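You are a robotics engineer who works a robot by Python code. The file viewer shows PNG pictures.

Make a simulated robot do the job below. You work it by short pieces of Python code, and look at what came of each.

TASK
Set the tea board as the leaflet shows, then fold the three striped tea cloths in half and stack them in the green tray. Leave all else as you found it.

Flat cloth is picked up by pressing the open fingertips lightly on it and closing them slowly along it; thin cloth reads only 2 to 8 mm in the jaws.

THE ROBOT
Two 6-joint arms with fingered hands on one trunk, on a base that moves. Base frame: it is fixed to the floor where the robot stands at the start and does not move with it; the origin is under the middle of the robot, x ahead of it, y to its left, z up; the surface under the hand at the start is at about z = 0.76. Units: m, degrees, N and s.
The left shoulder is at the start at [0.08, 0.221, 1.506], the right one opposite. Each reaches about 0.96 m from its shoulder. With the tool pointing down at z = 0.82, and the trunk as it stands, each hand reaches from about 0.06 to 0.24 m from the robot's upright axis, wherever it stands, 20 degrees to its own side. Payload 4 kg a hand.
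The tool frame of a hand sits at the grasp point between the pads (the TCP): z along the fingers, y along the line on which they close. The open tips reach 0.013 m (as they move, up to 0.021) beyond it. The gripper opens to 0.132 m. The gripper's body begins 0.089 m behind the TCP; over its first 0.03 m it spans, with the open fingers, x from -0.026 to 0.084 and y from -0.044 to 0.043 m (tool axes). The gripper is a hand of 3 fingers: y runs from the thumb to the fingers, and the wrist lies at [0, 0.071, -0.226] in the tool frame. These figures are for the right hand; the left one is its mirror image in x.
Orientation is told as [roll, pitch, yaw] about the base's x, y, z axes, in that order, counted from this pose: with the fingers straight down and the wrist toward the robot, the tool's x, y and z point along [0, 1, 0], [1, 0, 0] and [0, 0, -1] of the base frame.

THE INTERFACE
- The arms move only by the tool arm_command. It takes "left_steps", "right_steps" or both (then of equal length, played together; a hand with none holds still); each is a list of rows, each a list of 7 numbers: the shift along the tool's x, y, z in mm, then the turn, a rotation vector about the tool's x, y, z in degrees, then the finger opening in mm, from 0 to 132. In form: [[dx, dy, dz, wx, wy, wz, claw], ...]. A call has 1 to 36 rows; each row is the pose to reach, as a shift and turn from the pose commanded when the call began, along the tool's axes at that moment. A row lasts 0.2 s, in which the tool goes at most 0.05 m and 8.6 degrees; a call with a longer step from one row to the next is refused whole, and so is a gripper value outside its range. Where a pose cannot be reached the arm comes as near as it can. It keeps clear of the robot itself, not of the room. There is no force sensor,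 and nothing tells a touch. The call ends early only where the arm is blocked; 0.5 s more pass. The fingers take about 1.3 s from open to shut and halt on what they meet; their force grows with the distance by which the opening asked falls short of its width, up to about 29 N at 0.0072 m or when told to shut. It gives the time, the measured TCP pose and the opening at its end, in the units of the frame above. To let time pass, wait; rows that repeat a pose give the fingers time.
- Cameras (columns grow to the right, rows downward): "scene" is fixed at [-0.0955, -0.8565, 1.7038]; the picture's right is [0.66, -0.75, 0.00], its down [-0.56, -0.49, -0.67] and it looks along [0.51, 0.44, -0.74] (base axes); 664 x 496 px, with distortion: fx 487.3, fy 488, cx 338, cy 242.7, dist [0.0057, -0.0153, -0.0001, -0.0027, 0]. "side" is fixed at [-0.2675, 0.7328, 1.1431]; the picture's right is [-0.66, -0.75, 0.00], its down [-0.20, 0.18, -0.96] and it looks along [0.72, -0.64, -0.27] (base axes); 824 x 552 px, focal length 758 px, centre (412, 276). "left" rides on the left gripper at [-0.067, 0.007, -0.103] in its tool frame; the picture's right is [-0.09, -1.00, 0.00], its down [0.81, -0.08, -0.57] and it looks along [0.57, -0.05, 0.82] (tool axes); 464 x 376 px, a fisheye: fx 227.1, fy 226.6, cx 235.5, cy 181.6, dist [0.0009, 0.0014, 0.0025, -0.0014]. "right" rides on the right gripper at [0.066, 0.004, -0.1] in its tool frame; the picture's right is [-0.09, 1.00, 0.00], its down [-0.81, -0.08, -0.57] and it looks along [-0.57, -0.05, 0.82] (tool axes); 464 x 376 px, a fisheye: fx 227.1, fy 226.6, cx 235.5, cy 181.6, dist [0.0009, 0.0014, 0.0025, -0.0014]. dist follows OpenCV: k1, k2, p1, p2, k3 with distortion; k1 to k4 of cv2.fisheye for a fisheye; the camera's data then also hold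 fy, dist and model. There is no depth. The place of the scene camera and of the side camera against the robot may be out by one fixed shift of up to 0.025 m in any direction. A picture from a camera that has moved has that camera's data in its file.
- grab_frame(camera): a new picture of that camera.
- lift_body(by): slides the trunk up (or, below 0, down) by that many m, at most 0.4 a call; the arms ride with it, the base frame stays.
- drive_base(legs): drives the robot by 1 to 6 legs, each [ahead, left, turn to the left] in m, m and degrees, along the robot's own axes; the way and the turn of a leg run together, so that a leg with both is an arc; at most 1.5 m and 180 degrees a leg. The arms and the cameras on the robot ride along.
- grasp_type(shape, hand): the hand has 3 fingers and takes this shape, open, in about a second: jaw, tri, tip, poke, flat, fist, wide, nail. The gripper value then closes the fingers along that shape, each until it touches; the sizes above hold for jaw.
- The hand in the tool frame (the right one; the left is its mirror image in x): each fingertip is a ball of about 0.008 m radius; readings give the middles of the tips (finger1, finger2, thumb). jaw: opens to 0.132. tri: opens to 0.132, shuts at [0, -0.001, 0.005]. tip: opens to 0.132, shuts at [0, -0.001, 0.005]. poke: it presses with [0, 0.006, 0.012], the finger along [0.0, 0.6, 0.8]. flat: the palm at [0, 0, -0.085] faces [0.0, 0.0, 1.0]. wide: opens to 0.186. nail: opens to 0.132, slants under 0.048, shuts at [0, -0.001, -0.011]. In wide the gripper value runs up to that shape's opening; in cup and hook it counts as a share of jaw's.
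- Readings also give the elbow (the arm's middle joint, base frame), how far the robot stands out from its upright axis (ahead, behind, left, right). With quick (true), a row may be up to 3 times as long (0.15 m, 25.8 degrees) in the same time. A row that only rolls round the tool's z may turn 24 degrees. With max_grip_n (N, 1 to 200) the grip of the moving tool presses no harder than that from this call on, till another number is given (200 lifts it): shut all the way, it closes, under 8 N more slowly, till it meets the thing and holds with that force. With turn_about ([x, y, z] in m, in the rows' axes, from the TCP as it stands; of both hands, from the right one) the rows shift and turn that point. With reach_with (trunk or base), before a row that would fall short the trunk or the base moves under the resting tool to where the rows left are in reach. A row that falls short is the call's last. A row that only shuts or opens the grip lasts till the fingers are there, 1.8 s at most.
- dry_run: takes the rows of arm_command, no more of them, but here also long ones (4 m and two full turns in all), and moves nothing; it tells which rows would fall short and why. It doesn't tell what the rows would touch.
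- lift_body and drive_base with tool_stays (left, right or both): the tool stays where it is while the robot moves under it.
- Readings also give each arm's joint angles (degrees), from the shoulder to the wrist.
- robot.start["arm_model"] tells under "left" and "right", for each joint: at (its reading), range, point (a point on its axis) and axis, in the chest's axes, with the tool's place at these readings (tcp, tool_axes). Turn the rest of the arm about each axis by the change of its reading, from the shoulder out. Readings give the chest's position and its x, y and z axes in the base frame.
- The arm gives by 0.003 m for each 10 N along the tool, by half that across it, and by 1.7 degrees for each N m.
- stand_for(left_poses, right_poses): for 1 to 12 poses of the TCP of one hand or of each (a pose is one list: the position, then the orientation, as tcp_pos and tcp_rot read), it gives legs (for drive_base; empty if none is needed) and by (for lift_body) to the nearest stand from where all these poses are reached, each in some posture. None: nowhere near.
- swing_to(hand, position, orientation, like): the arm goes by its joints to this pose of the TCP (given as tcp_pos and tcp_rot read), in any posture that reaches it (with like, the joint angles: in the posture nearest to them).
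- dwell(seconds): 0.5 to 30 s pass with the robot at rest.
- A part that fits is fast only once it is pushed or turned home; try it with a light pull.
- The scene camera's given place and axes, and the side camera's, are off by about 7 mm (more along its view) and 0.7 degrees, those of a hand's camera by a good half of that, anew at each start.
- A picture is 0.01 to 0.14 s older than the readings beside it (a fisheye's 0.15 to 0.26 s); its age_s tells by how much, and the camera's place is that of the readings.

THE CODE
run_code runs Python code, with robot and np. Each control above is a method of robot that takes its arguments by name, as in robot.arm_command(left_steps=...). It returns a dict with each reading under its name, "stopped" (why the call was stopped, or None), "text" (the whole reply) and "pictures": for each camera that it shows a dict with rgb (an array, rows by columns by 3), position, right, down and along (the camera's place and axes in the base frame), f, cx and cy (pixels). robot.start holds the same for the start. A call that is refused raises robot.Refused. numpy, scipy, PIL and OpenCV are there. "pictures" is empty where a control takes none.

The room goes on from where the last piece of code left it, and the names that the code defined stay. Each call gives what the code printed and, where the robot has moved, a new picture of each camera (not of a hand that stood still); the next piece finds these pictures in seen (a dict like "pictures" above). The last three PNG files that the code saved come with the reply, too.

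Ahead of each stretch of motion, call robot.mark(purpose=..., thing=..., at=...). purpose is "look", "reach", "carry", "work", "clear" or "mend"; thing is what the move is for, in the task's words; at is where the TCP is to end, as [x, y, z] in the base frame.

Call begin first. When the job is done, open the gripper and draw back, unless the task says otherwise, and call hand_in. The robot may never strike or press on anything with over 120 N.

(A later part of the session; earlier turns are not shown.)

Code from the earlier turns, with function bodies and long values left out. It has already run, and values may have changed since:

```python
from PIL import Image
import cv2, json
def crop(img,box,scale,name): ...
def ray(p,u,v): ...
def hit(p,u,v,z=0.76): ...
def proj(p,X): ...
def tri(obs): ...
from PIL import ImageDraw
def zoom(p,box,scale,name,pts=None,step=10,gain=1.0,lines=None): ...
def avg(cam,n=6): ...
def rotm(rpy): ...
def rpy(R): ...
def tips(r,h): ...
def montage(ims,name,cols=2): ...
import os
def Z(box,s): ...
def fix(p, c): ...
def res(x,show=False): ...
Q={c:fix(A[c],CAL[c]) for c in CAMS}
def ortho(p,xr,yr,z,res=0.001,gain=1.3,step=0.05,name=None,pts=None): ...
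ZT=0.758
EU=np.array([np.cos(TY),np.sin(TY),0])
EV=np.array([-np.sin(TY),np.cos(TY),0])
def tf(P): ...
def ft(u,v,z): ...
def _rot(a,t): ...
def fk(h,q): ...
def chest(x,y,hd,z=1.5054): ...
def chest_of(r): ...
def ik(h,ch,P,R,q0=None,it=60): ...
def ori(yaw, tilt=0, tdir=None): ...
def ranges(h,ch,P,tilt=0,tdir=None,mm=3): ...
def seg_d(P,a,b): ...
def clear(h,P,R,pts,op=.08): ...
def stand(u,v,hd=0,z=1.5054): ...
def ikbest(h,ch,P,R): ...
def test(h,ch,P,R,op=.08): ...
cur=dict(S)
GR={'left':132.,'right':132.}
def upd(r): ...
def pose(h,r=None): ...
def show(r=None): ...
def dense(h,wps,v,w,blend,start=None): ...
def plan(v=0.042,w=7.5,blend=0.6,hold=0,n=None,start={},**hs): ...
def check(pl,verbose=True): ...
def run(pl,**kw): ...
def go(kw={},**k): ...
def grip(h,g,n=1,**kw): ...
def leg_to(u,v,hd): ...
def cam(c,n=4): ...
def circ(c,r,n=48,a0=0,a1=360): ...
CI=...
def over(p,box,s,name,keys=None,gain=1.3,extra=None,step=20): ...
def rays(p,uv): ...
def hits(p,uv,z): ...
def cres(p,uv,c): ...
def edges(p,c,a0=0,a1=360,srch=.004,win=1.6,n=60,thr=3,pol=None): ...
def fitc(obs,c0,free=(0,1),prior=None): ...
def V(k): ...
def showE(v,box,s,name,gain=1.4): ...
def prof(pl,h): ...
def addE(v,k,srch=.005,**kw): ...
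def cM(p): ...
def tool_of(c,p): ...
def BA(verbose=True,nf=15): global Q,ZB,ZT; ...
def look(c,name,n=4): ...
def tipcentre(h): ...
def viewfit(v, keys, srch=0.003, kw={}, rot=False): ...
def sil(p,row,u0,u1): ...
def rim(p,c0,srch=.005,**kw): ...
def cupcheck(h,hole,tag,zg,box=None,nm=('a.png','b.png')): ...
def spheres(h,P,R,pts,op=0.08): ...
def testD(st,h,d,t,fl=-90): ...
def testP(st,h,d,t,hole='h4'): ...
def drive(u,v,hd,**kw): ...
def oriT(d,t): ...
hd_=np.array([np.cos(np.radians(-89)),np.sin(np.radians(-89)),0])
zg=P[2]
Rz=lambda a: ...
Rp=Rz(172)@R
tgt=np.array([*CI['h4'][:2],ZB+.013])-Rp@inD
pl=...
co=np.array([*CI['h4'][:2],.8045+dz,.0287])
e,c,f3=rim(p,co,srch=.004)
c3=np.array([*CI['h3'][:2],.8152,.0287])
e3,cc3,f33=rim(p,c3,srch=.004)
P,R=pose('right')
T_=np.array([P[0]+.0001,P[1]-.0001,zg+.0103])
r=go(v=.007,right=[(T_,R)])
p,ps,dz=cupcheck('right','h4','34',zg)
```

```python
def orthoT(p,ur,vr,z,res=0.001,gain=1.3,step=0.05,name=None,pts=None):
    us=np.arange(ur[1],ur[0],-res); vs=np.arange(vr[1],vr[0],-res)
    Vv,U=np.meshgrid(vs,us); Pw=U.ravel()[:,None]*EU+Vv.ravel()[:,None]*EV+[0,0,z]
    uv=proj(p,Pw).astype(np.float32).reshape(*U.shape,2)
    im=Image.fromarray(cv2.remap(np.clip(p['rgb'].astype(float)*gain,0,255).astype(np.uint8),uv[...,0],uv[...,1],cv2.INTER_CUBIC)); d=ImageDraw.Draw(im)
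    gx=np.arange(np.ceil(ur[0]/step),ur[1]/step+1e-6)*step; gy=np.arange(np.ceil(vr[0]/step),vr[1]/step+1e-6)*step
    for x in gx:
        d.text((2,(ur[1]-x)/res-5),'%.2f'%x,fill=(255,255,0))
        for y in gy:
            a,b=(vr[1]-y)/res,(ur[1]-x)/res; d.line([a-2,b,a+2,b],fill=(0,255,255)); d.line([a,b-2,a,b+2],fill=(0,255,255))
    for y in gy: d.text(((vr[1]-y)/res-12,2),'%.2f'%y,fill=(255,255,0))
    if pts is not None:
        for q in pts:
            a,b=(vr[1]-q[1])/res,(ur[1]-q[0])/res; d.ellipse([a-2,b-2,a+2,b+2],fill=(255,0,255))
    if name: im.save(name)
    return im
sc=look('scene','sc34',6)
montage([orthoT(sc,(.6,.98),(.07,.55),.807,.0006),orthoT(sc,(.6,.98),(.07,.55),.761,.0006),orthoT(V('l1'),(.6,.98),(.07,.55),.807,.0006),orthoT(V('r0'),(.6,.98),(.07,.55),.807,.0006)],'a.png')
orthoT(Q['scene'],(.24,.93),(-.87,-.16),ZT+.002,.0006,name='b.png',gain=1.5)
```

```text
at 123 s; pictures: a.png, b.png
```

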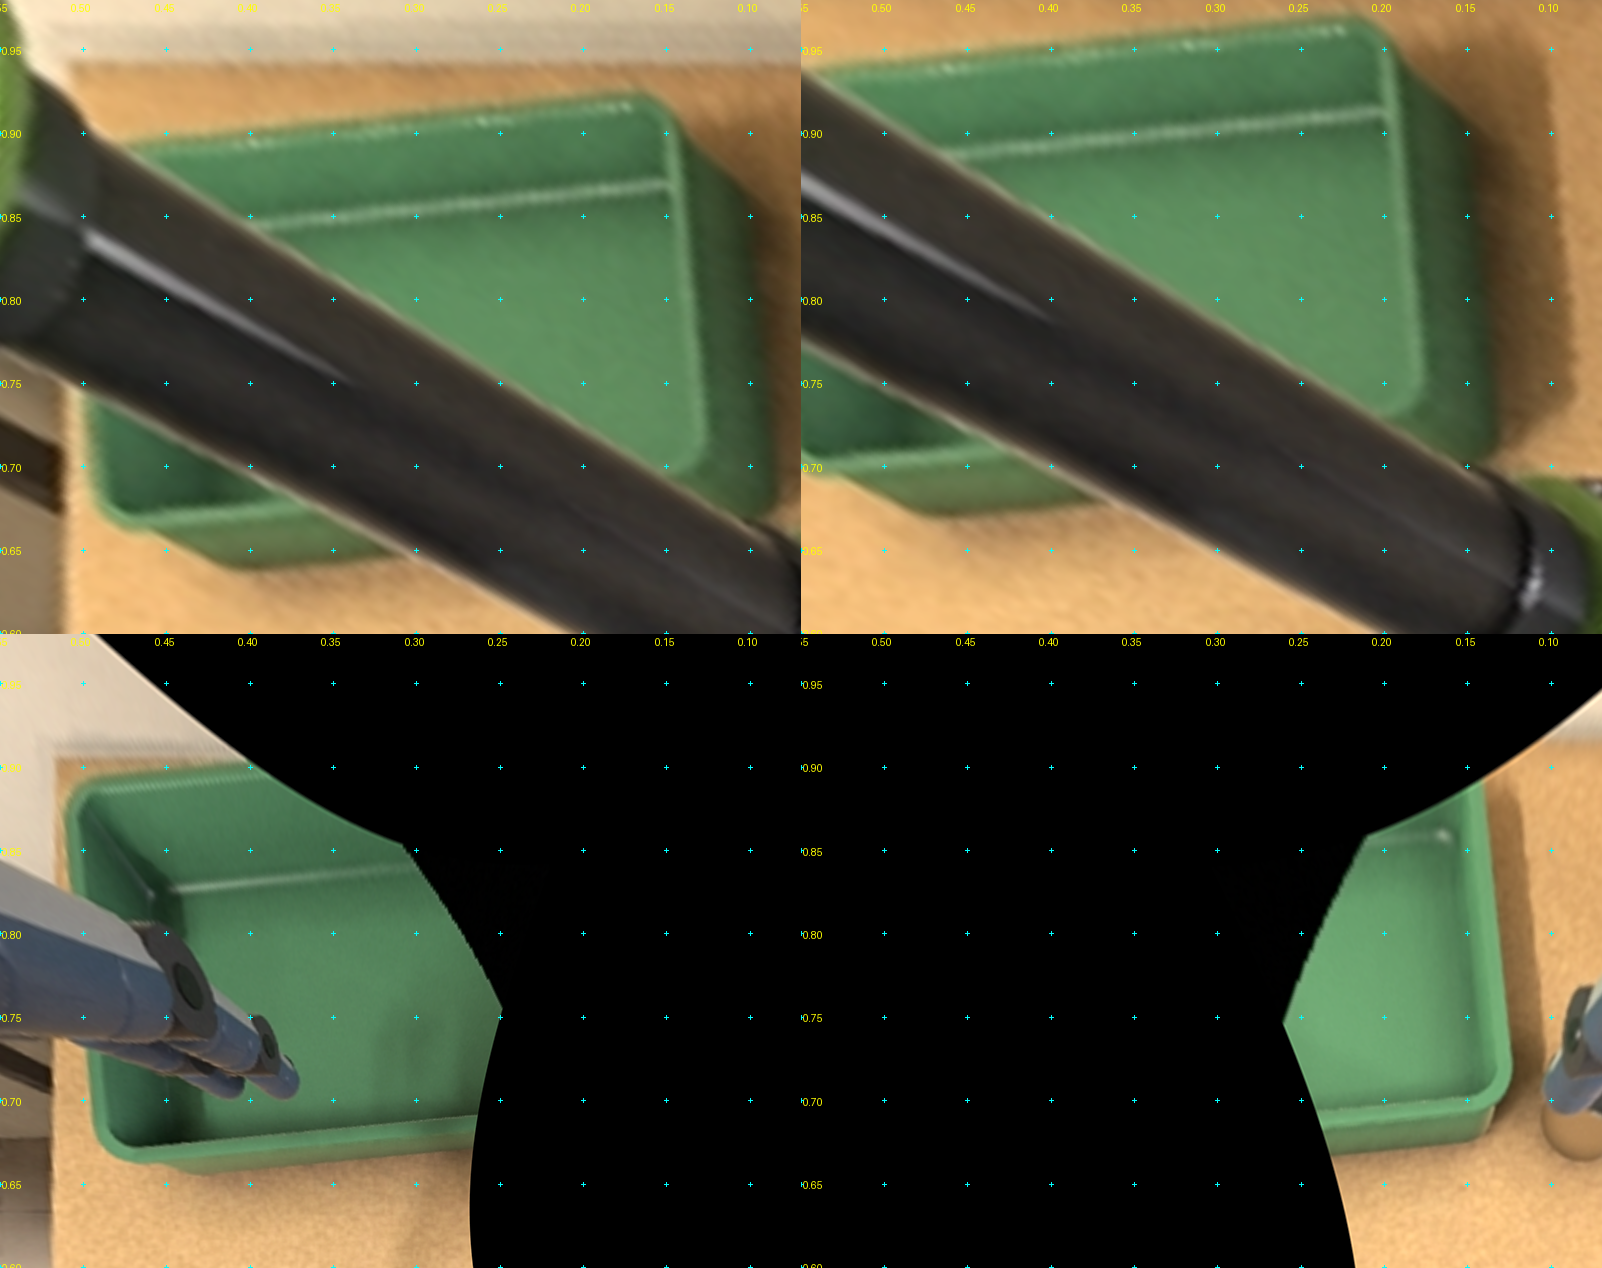

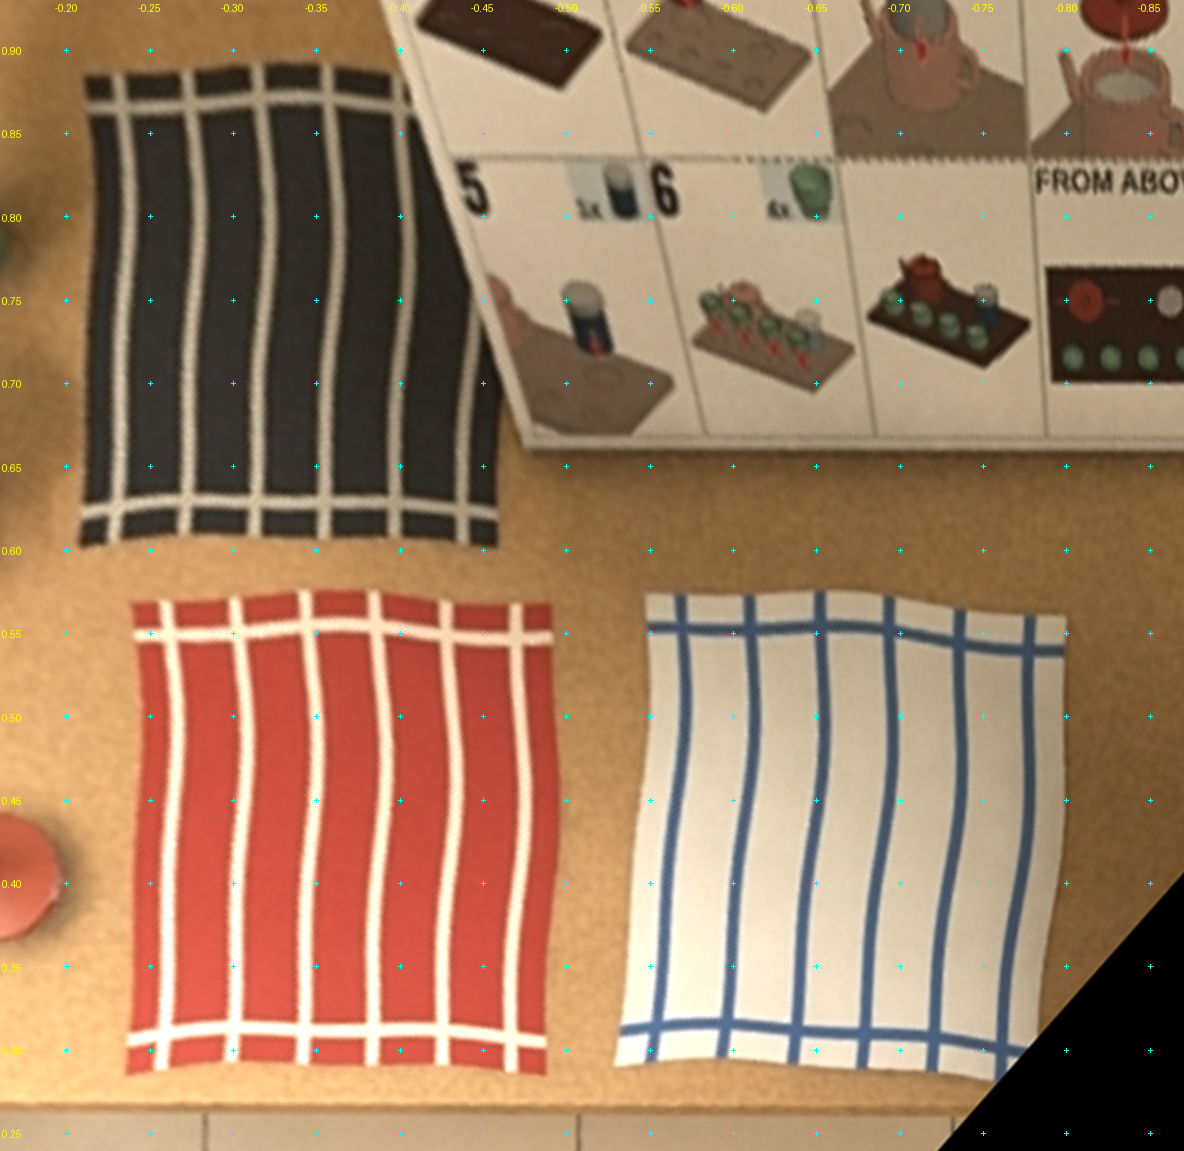

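```python
def oriC(yaw=0,t=0,lean=0):
    # table-frame yaw; t: fingers lean forward; lean: fingers lean to the right
    return _rot([0,0,1],np.radians(yaw-7))@_rot([1,0,0],np.radians(-lean))@ori(0,t,0)
print(oriC(7,0,10)[:,2])
for zc in (1.46,1.49,1.52):
  for ahead in (.47,.50,.53):
    ch=stand(0,0,0,zc); out=[]
    for lat in (-.105,-.04):
      for z,t,du in [(.770,0,0),(.80,0,0),(.82,8,.02),(.87,20,.06),(.92,28,.09),(.97,35,.10),(1.0,40,.10)]:
        q,e,m,pts=ik('right',ch,ft(ahead+du,lat,z),oriC(0,t),[-15,40,40,15,-110,20]); out.append('%d/%d%s'%(q[2],q[4],'' if e<1e-3 else '!'))
      out.append('|')
    print(zc,ahead,*out)
```

```text
[ 0.         -0.17364818 -0.98480775]
1.46 0.47 58/-114 66/-118! 75/-118! 86/-116 94/-116 103/-117 109/-117 | 52/-111 60/-117 70/-116 82/-114 89/-115 98/-116 104/-116 |
1.46 0.5 49/-111 58/-118! 68/-117 80/-115 88/-115 97/-116 103/-116 | 41/-107 51/-114 62/-114 75/-113 83/-113 93/-114 99/-114 |
1.46 0.53 36/-106 48/-114 59/-114 73/-113 81/-113 91/-114 97/-114 | 21/-98 40/-110 53/-111 68/-110 76/-111 86/-112 93/-113 |
1.49 0.47 49/-108 58/-114 68/-113 81/-111 89/-111 99/-112 105/-112 | 41/-103 52/-111 63/-110 76/-109 85/-110 95/-111 101/-111 |
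1.49 0.5 37/-103 49/-111 61/-111 75/-110 83/-110 93/-111 100/-111 | 22/-96 41/-107 55/-108 70/-107 79/-108 89/-110 95/-110 |
1.49 0.53 12/-92! 36/-106 51/-108 67/-107 76/-108 87/-109 94/-109 | 5/-88! 21/-98 44/-104 62/-105 72/-106 82/-108 90/-108 |
1.52 0.47 35/-99 49/-108 61/-107 75/-106 85/-106 95/-108 101/-107 | 19/-91 41/-103 55/-104 70/-104 80/-105 90/-106 97/-106 |
1.52 0.5 12/-88! 37/-103 52/-105 69/-104 78/-105 89/-106 96/-106 | -1/-81! 22/-96 45/-101 63/-102 73/-103 84/-105 92/-105 |
1.52 0.53 4/-86! 12/-92! 41/-100 61/-102 71/-103 83/-104 90/-104 | 0/-83! 5/-88! 30/-95 55/-99 66/-101 78/-103 86/-103 |
at 123 s; pictures: none, as the robot has not moved
```

```python
P,R=pose('right')
robot.mark(purpose='clear',thing='cup',at=ft(.47,.09,.88).tolist())
r=upd(robot.arm_command(right_steps=[[0,0,0,0,0,0,54],[0,0,0,0,0,0,70]])); GR['right']=70.
r=go(v=[.025,.042],blend=.5,right=[(P-EV*.04+[0,0,.035],None,70),(ft(.47,.08,.885),oriC(0,0,-35)@np.eye(3),55)]); show()
ps=look('side','sd35'); ex=np.vstack([circ([*CI[k][:2],.8152],.028) for k in('h1','h2','h3','h4')]); over(ps,(160,280,490,440),4.5,'a.png',keys=[],extra=ex,gain=1.4)
```

```text
right 8 rows; margin 14 err 0.0 dq 11 q [ -17.  -23.  118.   51. -101.   41.] {}
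every row is in reach
right fingertips at the last pose, as now bent (base frame): [[0.522, 0.03, 0.887], [0.519, 0.01, 0.873], [0.434, 0.03, 0.881]]
left [0.3259, 0.4383, 0.9392] [0.2, 0.4, -170.9] w 0.06 q [55.0, -12.5, 0.0, 126.4, 37.0, -94.7, 122.1]
right [0.4769, 0.0223, 0.8849] [35.2, 0.2, -6.7] w 0.0552 q [-16.8, -23.1, 0.0, 118.3, 51.7, -101.4, 40.0]
t 126.5 base [0.1931, -0.0859, 21.6] chest [0.1954, -0.0832, 1.4354] stopped None
at 126 s; pictures: scene, right, side, a.png
```

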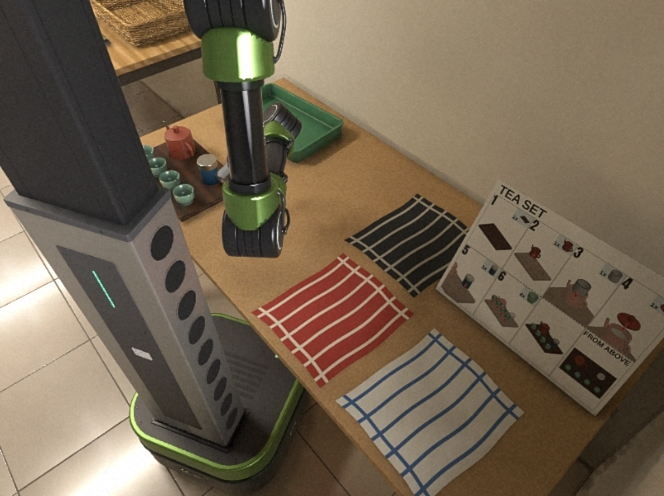

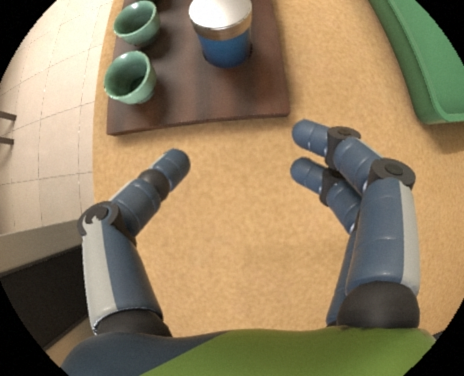

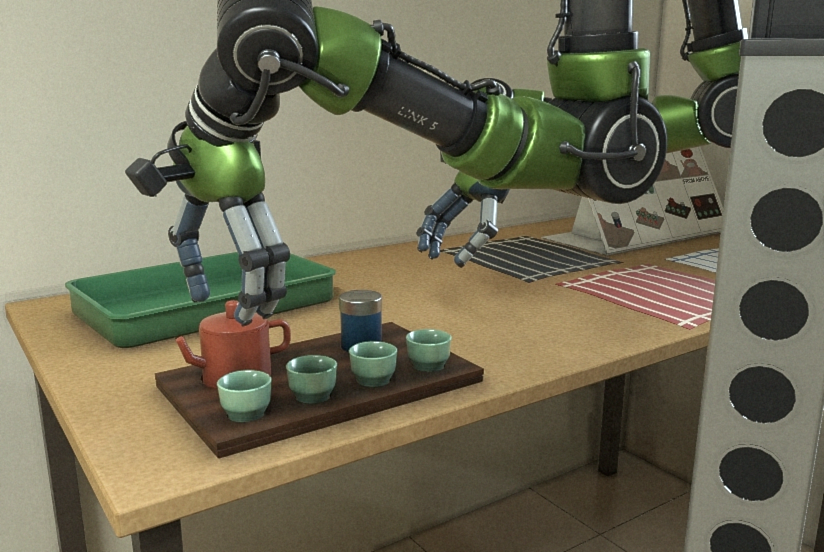

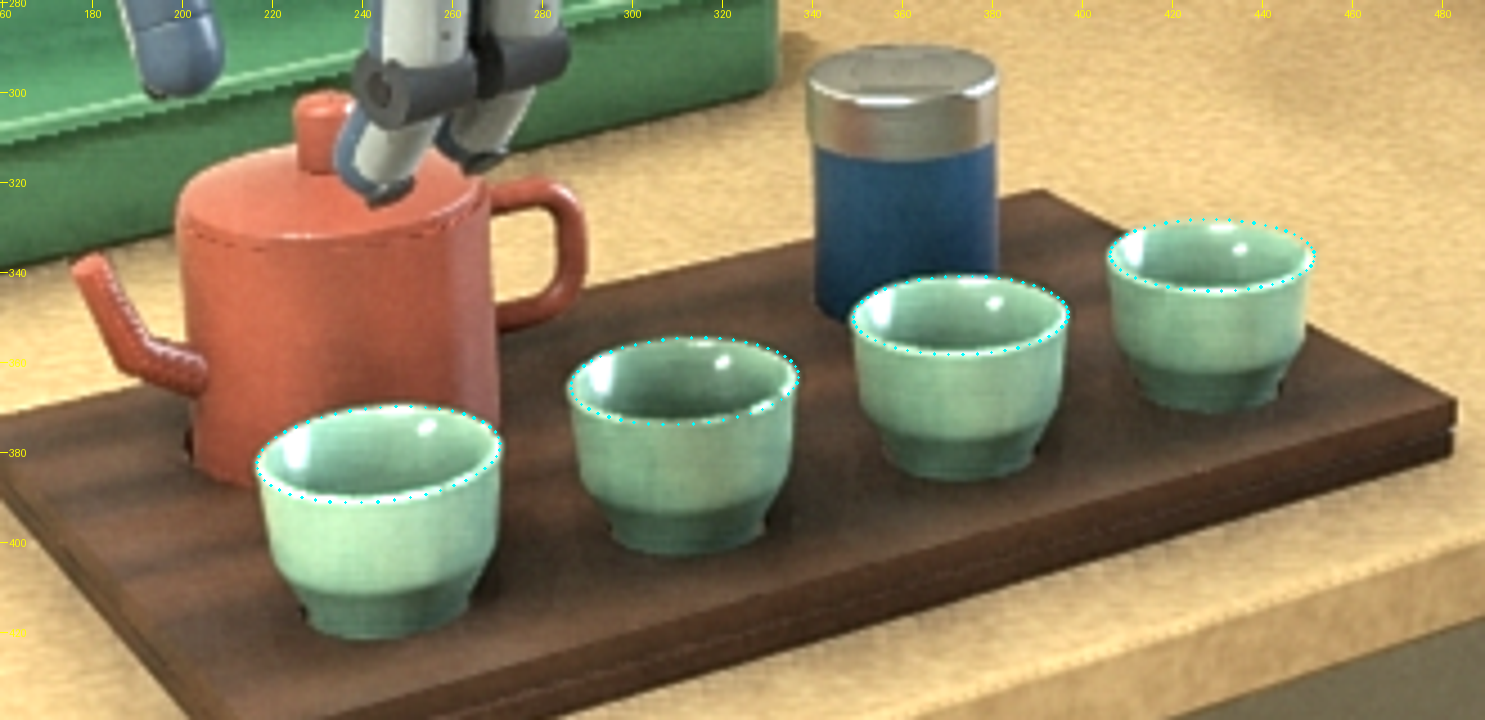

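```python
montage([orthoT(V(k),(-.7,.5),(-1.15,.1),0,.002,step=.2,gain=1.6) for k in('r2','l2','l22','l28')],'a.png')
zoom(V('l22'),(0,0,300,376),4,'b.png',np.vstack([proj(V('l22'),[ft(u,v,0) for u in(-.36,-.2,0,.2) for v in(-.92,-.7,-.5)])]),gain=1.6,step=20)
```

```text
at 126 s; pictures: a.png, b.png
```

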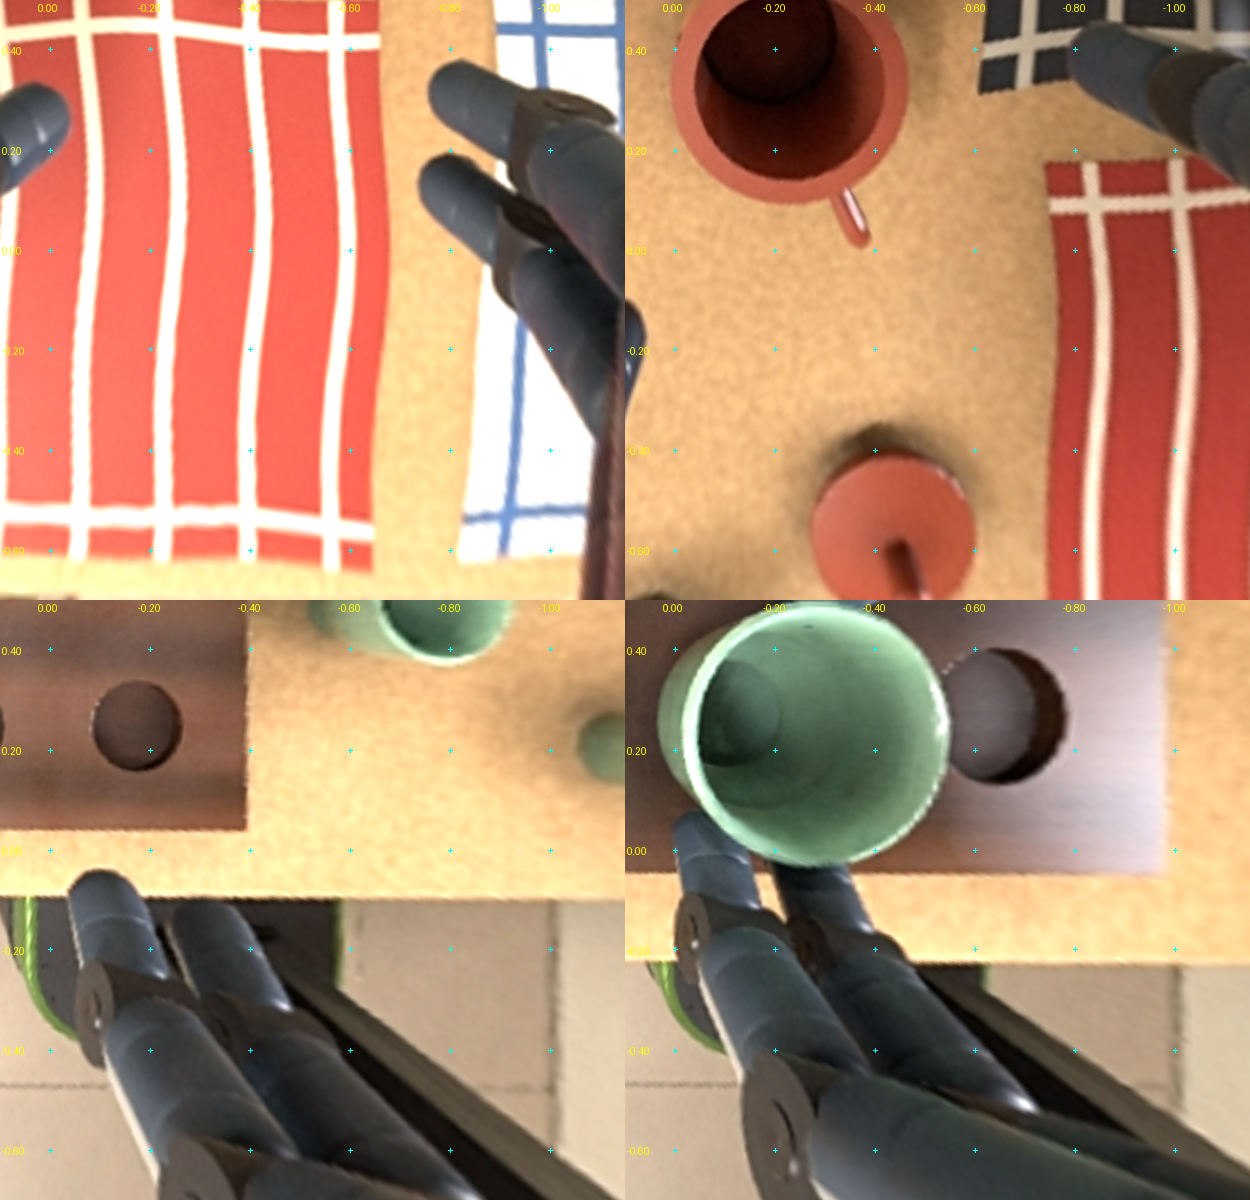

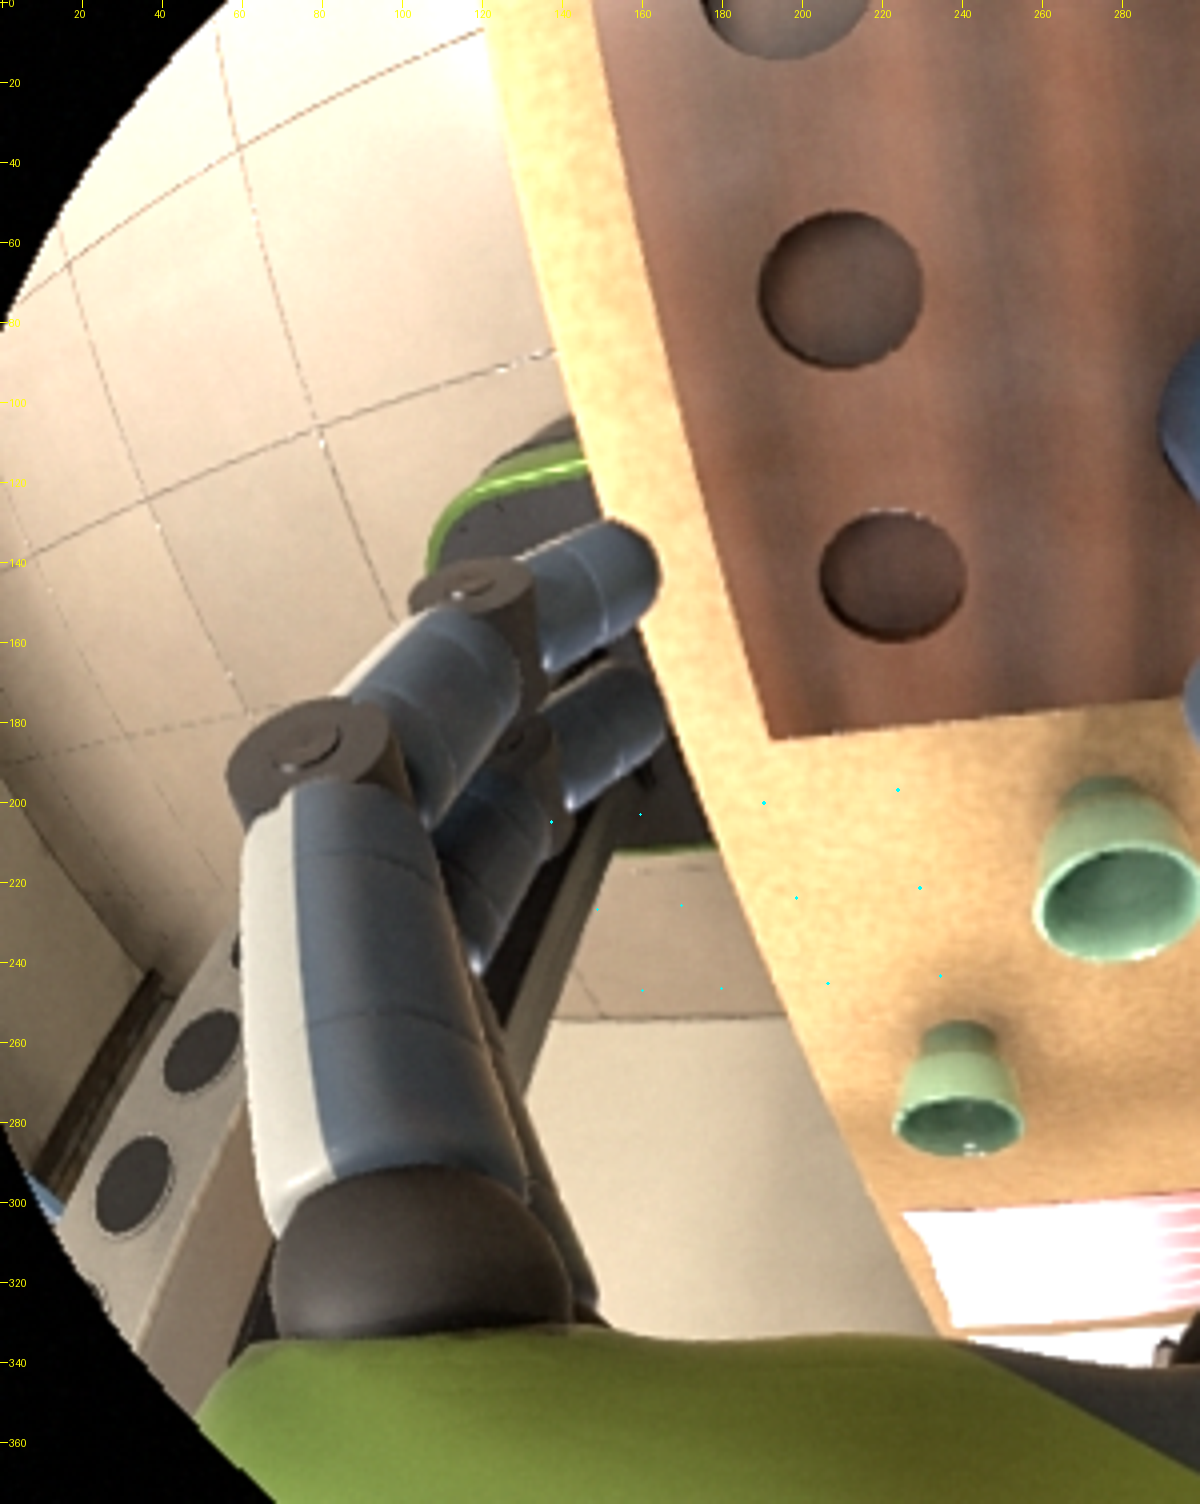

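```python
robot.mark(purpose='reach',thing='red striped tea cloth',at=ft(.428,-.367,.771).tolist())
r=upd(robot.lift_body(by=.06))
r=drive(-.055,-.367,0); show(); print(tf(cur['left_tcp_pos']),tf(cur['right_tcp_pos']))
gl=ft(.4285,-.262,.80); gr=ft(.4285,-.473,.80)
pl=plan(blend=.8,left=[(ft(.40,-.06,.95),ori(100,15,-5),52),(ft(.47,-.20,.87),ori(35,14,-7),46),(gl,oriC(),42)],
        right=[(ft(.36,-.44,.91),oriC(-5,16,-20),50),(ft(.44,-.48,.85),oriC(0,10,-5),46),(gr,oriC(),42)]); check(pl); prof(pl,'left'); prof(pl,'right')
```

```text
leg [-0.328 -0.235  0.   ] -28.6 -> [-0.0548 -0.3604  0.    ] -0.2999999999999998 None
left [0.2678, 0.0408, 1.0012] [-0.1, 0.6, 160.0] w 0.06 q [54.9, -12.5, 0.0, 126.4, 36.9, -94.6, 122.2]
right [0.1977, -0.3963, 0.9454] [35.2, 0.1, -35.9] w 0.0552 q [-16.8, -23.0, 0.0, 118.3, 51.5, -101.5, 40.2]
t 130.2 base [-0.0983, -0.351, -7.3] chest [-0.102, -0.3521, 1.4952] stopped None
[0.2608 0.0731 1.0012] [ 0.2445 -0.3693  0.9454]
left 25 rows; margin 3 err 0.0 dq 6 q [ -14.   22.   50.   10. -111.   14.] {}
right 25 rows; margin -2 err 0.0 dq 6 q [ -14.   23.   49.    9. -111.   13.] {}
right hand would fall short: row 12, 13, 14, 15, 16, 17, 18, 19, 20 (row 12: joint 5 at its end (1 is at the shoulder); short by 0.007 m and 1.0 degrees; another posture of the arm reaches the last pose; with reach_with the robot looks for a place from which the rows are in reach)
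left fingertips at the last pose, as now bent (base frame): [[0.432, -0.328, 0.793], [0.435, -0.304, 0.793], [0.357, -0.307, 0.794]]
right fingertips at the last pose, as now bent (base frame): [[0.408, -0.513, 0.793], [0.405, -0.537, 0.793], [0.334, -0.516, 0.794]]
left [0.265  0.0692 0.9997] [ 54. -12. 126.  37. -94. 121.] 0.0 el [-0.   -0.18  1.12] wr [0.19 0.09 1.22]
left [0.2775 0.0572 0.9951] [ 51. -13. 125.  38. -94. 118.] 0.0 el [-0.01 -0.18  1.12] wr [0.2  0.08 1.22]
left [0.2942 0.0412 0.9889] [ 48. -13. 124.  40. -93. 113.] 0.0 el [-0.01 -0.18  1.12] wr [0.22 0.07 1.21]
left [0.311  0.0251 0.9827] [ 44. -13. 122.  41. -93. 109.] 0.0 el [-0.01 -0.17  1.12] wr [0.23 0.06 1.2 ]
left [0.3278 0.009  0.9766] [ 41. -12. 120.  43. -93. 104.] 0.0 el [-0.01 -0.17  1.12] wr [0.25 0.05 1.2 ]
left [ 0.3446 -0.007   0.9704] [ 37. -11. 118.  44. -93.  99.] 0.0 el [-0.01 -0.16  1.12] wr [0.26 0.04 1.19]
left [ 0.3614 -0.0231  0.9642] [ 34. -10. 116.  45. -94.  95.] 0.0 el [-0.   -0.16  1.12] wr [0.28 0.03 1.18]
left [ 0.378  -0.0392  0.958 ] [ 31.  -9. 114.  45. -94.  90.] 0.0 el [ 0.   -0.15  1.12] wr [0.3  0.02 1.17]
left [ 0.3933 -0.0552  0.9513] [ 28.  -7. 111.  45. -95.  85.] 0.0 el [ 0.01 -0.15  1.12] wr [0.32 0.01 1.17]
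left [ 0.4049 -0.0712  0.9433] [ 25.  -6. 108.  45. -97.  80.] 0.0 el [ 0.02 -0.14  1.12] wr [ 0.33 -0.    1.16]
left [ 0.4136 -0.0872  0.9344] [ 21.  -4. 106.  44. -98.  76.] 0.0 el [ 0.03 -0.14  1.12] wr [ 0.35 -0.02  1.15]
left [ 0.4216 -0.1033  0.9253] [  18.   -3.  103.   42. -100.   72.] 0.0 el [ 0.04 -0.14  1.12] wr [ 0.37 -0.03  1.14]
left [ 0.4296 -0.1193  0.9161] [  15.   -1.  100.   40. -101.   67.] 0.0 el [ 0.05 -0.13  1.12] wr [ 0.39 -0.05  1.14]
left [ 0.4376 -0.1353  0.907 ] [  12.    1.   96.   38. -103.   63.] 0.0 el [ 0.06 -0.13  1.12] wr [ 0.4  -0.07  1.13]
left [ 0.4456 -0.1513  0.8978] [   8.    3.   93.   36. -104.   59.] 0.0 el [ 0.08 -0.13  1.12] wr [ 0.42 -0.09  1.12]
left [ 0.4536 -0.1673  0.8887] [   5.    5.   89.   33. -105.   54.] 0.0 el [ 0.09 -0.14  1.13] wr [ 0.44 -0.11  1.12]
left [ 0.4611 -0.1831  0.8794] [   2.    7.   85.   30. -106.   49.] 0.0 el [ 0.11 -0.14  1.13] wr [ 0.45 -0.13  1.11]
left [ 0.4651 -0.1976  0.8696] [  -0.   10.   81.   28. -107.   44.] 0.0 el [ 0.12 -0.14  1.13] wr [ 0.46 -0.15  1.1 ]
left [ 0.4626 -0.2097  0.8586] [  -2.   12.   77.   25. -109.   39.] 0.0 el [ 0.13 -0.15  1.14] wr [ 0.47 -0.17  1.09]
left [ 0.4563 -0.2204  0.847 ] [  -4.   13.   72.   22. -110.   34.] 0.0 el [ 0.14 -0.15  1.14] wr [ 0.48 -0.18  1.08]
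left [ 0.4494 -0.2308  0.8352] [  -7.   15.   68.   20. -111.   29.] 0.0 el [ 0.15 -0.16  1.15] wr [ 0.49 -0.2   1.07]
left [ 0.4424 -0.2413  0.8234] [  -9.   17.   62.   16. -112.   24.] 0.0 el [ 0.17 -0.17  1.15] wr [ 0.49 -0.22  1.05]
left [ 0.4354 -0.2517  0.8117] [ -11.   20.   56.   13. -112.   19.] 0.0 el [ 0.18 -0.18  1.16] wr [ 0.5  -0.24  1.04]
left [ 0.4302 -0.2594  0.8029] [ -13.   22.   51.   11. -112.   16.] 0.0 el [ 0.19 -0.18  1.16] wr [ 0.5  -0.26  1.03]
left [ 0.4285 -0.262   0.8   ] [ -14.   22.   50.   10. -111.   14.] 0.0 el [ 0.19 -0.19  1.17] wr [ 0.5  -0.26  1.03]
right [ 0.2472 -0.3709  0.9446] [ -17.  -22.  117.   51. -102.   40.] 0.0 el [-0.08 -0.61  1.13] wr [ 0.25 -0.52  1.13]
right [ 0.2552 -0.3758  0.9421] [ -16.  -21.  117.   50. -104.   39.] 0.0 el [-0.08 -0.61  1.13] wr [ 0.26 -0.52  1.13]
right [ 0.266  -0.3824  0.9388] [ -15.  -19.  116.   48. -106.   37.] 0.0 el [-0.07 -0.61  1.13] wr [ 0.27 -0.52  1.13]
right [ 0.2768 -0.389   0.9355] [ -14.  -17.  114.   45. -108.   36.] 0.0 el [-0.06 -0.6   1.13] wr [ 0.28 -0.52  1.13]
right [ 0.2876 -0.3957  0.9322] [ -14.  -16.  113.   43. -109.   34.] 0.0 el [-0.05 -0.6   1.12] wr [ 0.29 -0.52  1.13]
right [ 0.2984 -0.4023  0.9288] [ -13.  -14.  112.   41. -111.   32.] 0.0 el [-0.03 -0.6   1.12] wr [ 0.3  -0.52  1.13]
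right [ 0.3092 -0.4089  0.9254] [ -13.  -12.  110.   39. -112.   30.] 0.0 el [-0.02 -0.59  1.12] wr [ 0.31 -0.52  1.13]
right [ 0.32   -0.4154  0.9219] [ -12.  -11.  109.   36. -113.   28.] 0.0 el [-0.01 -0.59  1.12] wr [ 0.32 -0.52  1.13]
right [ 0.3308 -0.4219  0.9182] [ -12.   -9.  107.   34. -114.   26.] 0.0 el [-0.   -0.59  1.12] wr [ 0.33 -0.52  1.13]
right [ 0.3415 -0.4283  0.9141] [ -12.   -7.  106.   32. -115.   24.] 0.0 el [ 0.01 -0.59  1.12] wr [ 0.34 -0.52  1.13]
right [ 0.3521 -0.4344  0.9094] [ -11.   -6.  104.   29. -116.   22.] 0.0 el [ 0.02 -0.58  1.12] wr [ 0.36 -0.52  1.13]
right [ 0.3627 -0.4403  0.904 ] [ -11.   -4.  101.   27. -116.   20.] 0.0 el [ 0.03 -0.58  1.12] wr [ 0.37 -0.52  1.13]
right [ 0.3732 -0.446   0.8979] [ -11.   -2.   99.   25. -117.   19.] 0.0 el [ 0.04 -0.58  1.12] wr [ 0.38 -0.52  1.12]
right [ 0.3835 -0.4515  0.8912] [ -11.    0.   96.   22. -117.   17.] 0.0 el [ 0.06 -0.58  1.12] wr [ 0.39 -0.52  1.12]
right [ 0.3936 -0.4567  0.884 ] [ -11.    2.   92.   20. -117.   16.] 0.0 el [ 0.07 -0.57  1.12] wr [ 0.41 -0.51  1.11]
right [ 0.4032 -0.4615  0.8763] [ -11.    4.   89.   18. -117.   15.] 0.0 el [ 0.08 -0.57  1.12] wr [ 0.42 -0.51  1.11]
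right [ 0.4121 -0.466   0.8684] [ -11.    7.   85.   16. -117.   14.] 0.0 el [ 0.1  -0.57  1.13] wr [ 0.43 -0.51  1.1 ]
right [ 0.4197 -0.4697  0.86  ] [ -11.    9.   81.   14. -117.   13.] 0.0 el [ 0.11 -0.57  1.13] wr [ 0.45 -0.5   1.09]
right [ 0.4255 -0.4726  0.8511] [ -11.   11.   76.   13. -116.   13.] 0.0 el [ 0.12 -0.56  1.13] wr [ 0.46 -0.5   1.08]
right [ 0.4293 -0.4743  0.8417] [ -12.   13.   72.   11. -116.   13.] 0.0 el [ 0.14 -0.56  1.14] wr [ 0.47 -0.5   1.07]
right [ 0.4311 -0.475   0.8318] [ -12.   15.   67.   11. -115.   13.] 0.0 el [ 0.15 -0.56  1.14] wr [ 0.48 -0.49  1.06]
right [ 0.4312 -0.4749  0.8214] [ -13.   18.   62.   10. -114.   13.] 0.0 el [ 0.16 -0.55  1.15] wr [ 0.49 -0.48  1.05]
right [ 0.4301 -0.4741  0.8107] [ -13.   20.   56.    9. -113.   13.] 0.0 el [ 0.18 -0.55  1.16] wr [ 0.49 -0.48  1.04]
right [ 0.4289 -0.4733  0.8027] [ -13.   22.   51.    9. -112.   13.] 0.0 el [ 0.19 -0.55  1.16] wr [ 0.5  -0.47  1.03]
right [ 0.4285 -0.473   0.8   ] [ -14.   23.   49.    9. -111.   13.] 0.0 el [ 0.19 -0.54  1.17] wr [ 0.5  -0.47  1.03]
at 130 s; pictures: scene, right, left, side
```

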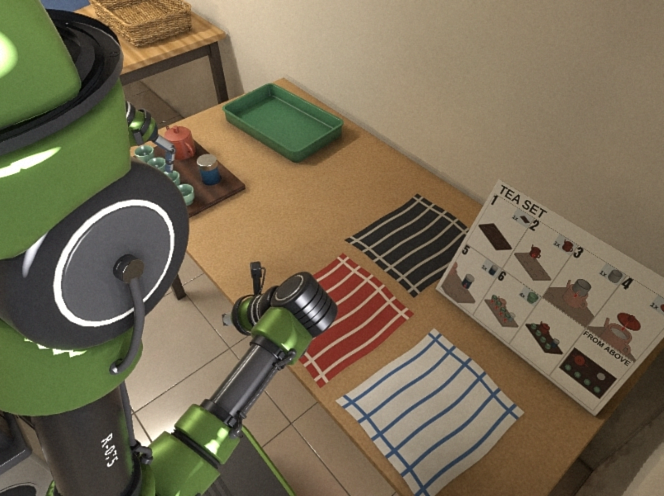

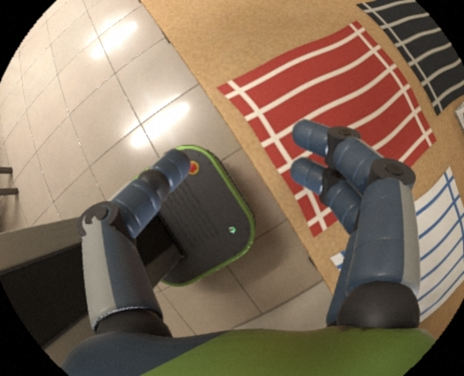

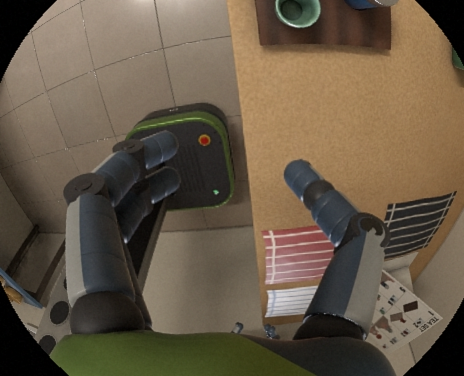

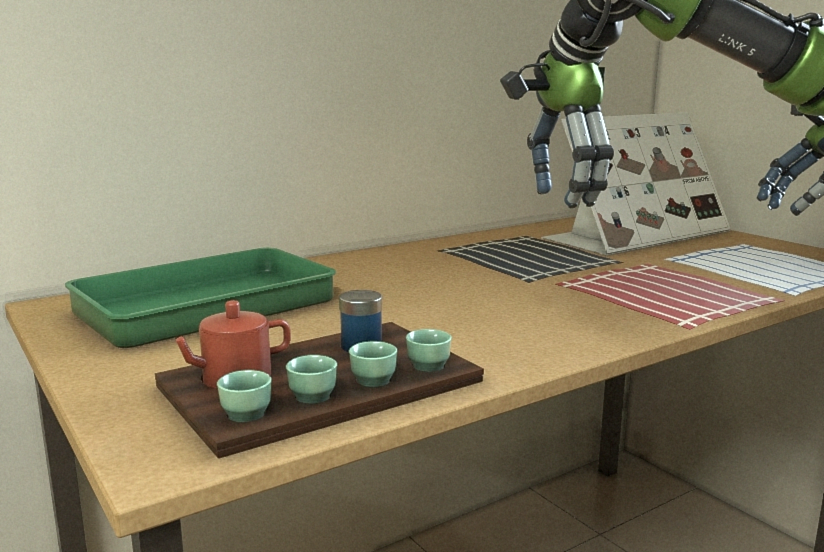

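```python
show()
```

```text
left [0.2678, 0.0408, 1.0012] [-0.1, 0.6, 160.0] w 0.06 q [54.9, -12.5, 0.0, 126.4, 36.9, -94.6, 122.2]
right [0.1977, -0.3963, 0.9454] [35.2, 0.1, -35.9] w 0.0552 q [-16.8, -23.0, 0.0, 118.3, 51.5, -101.5, 40.2]
t 130.2 base [-0.0983, -0.351, -7.3] chest [-0.102, -0.3521, 1.4952] stopped None
at 130 s; pictures: none, as the robot has not moved
```

```python
ps=look('scene','sc_r0'); pd=look('side','sd_r0'); pr=look('right','r_r0')
Image.fromarray(ps['rgb'].astype(np.uint8)).resize((1328,992),Image.BICUBIC).save('a.png')
orthoT(ps,(0.25,1.0),(-0.9,0.55),ZT+0.002,res=0.0012,name='b.png')
Image.fromarray(pr['rgb'].astype(np.uint8)).resize((928,752),Image.BICUBIC).save('c.png')
```

```text
r_r0 cam in tool [  64.9    2.9 -100.5]
at 130 s; pictures: a.png, b.png, c.png
```

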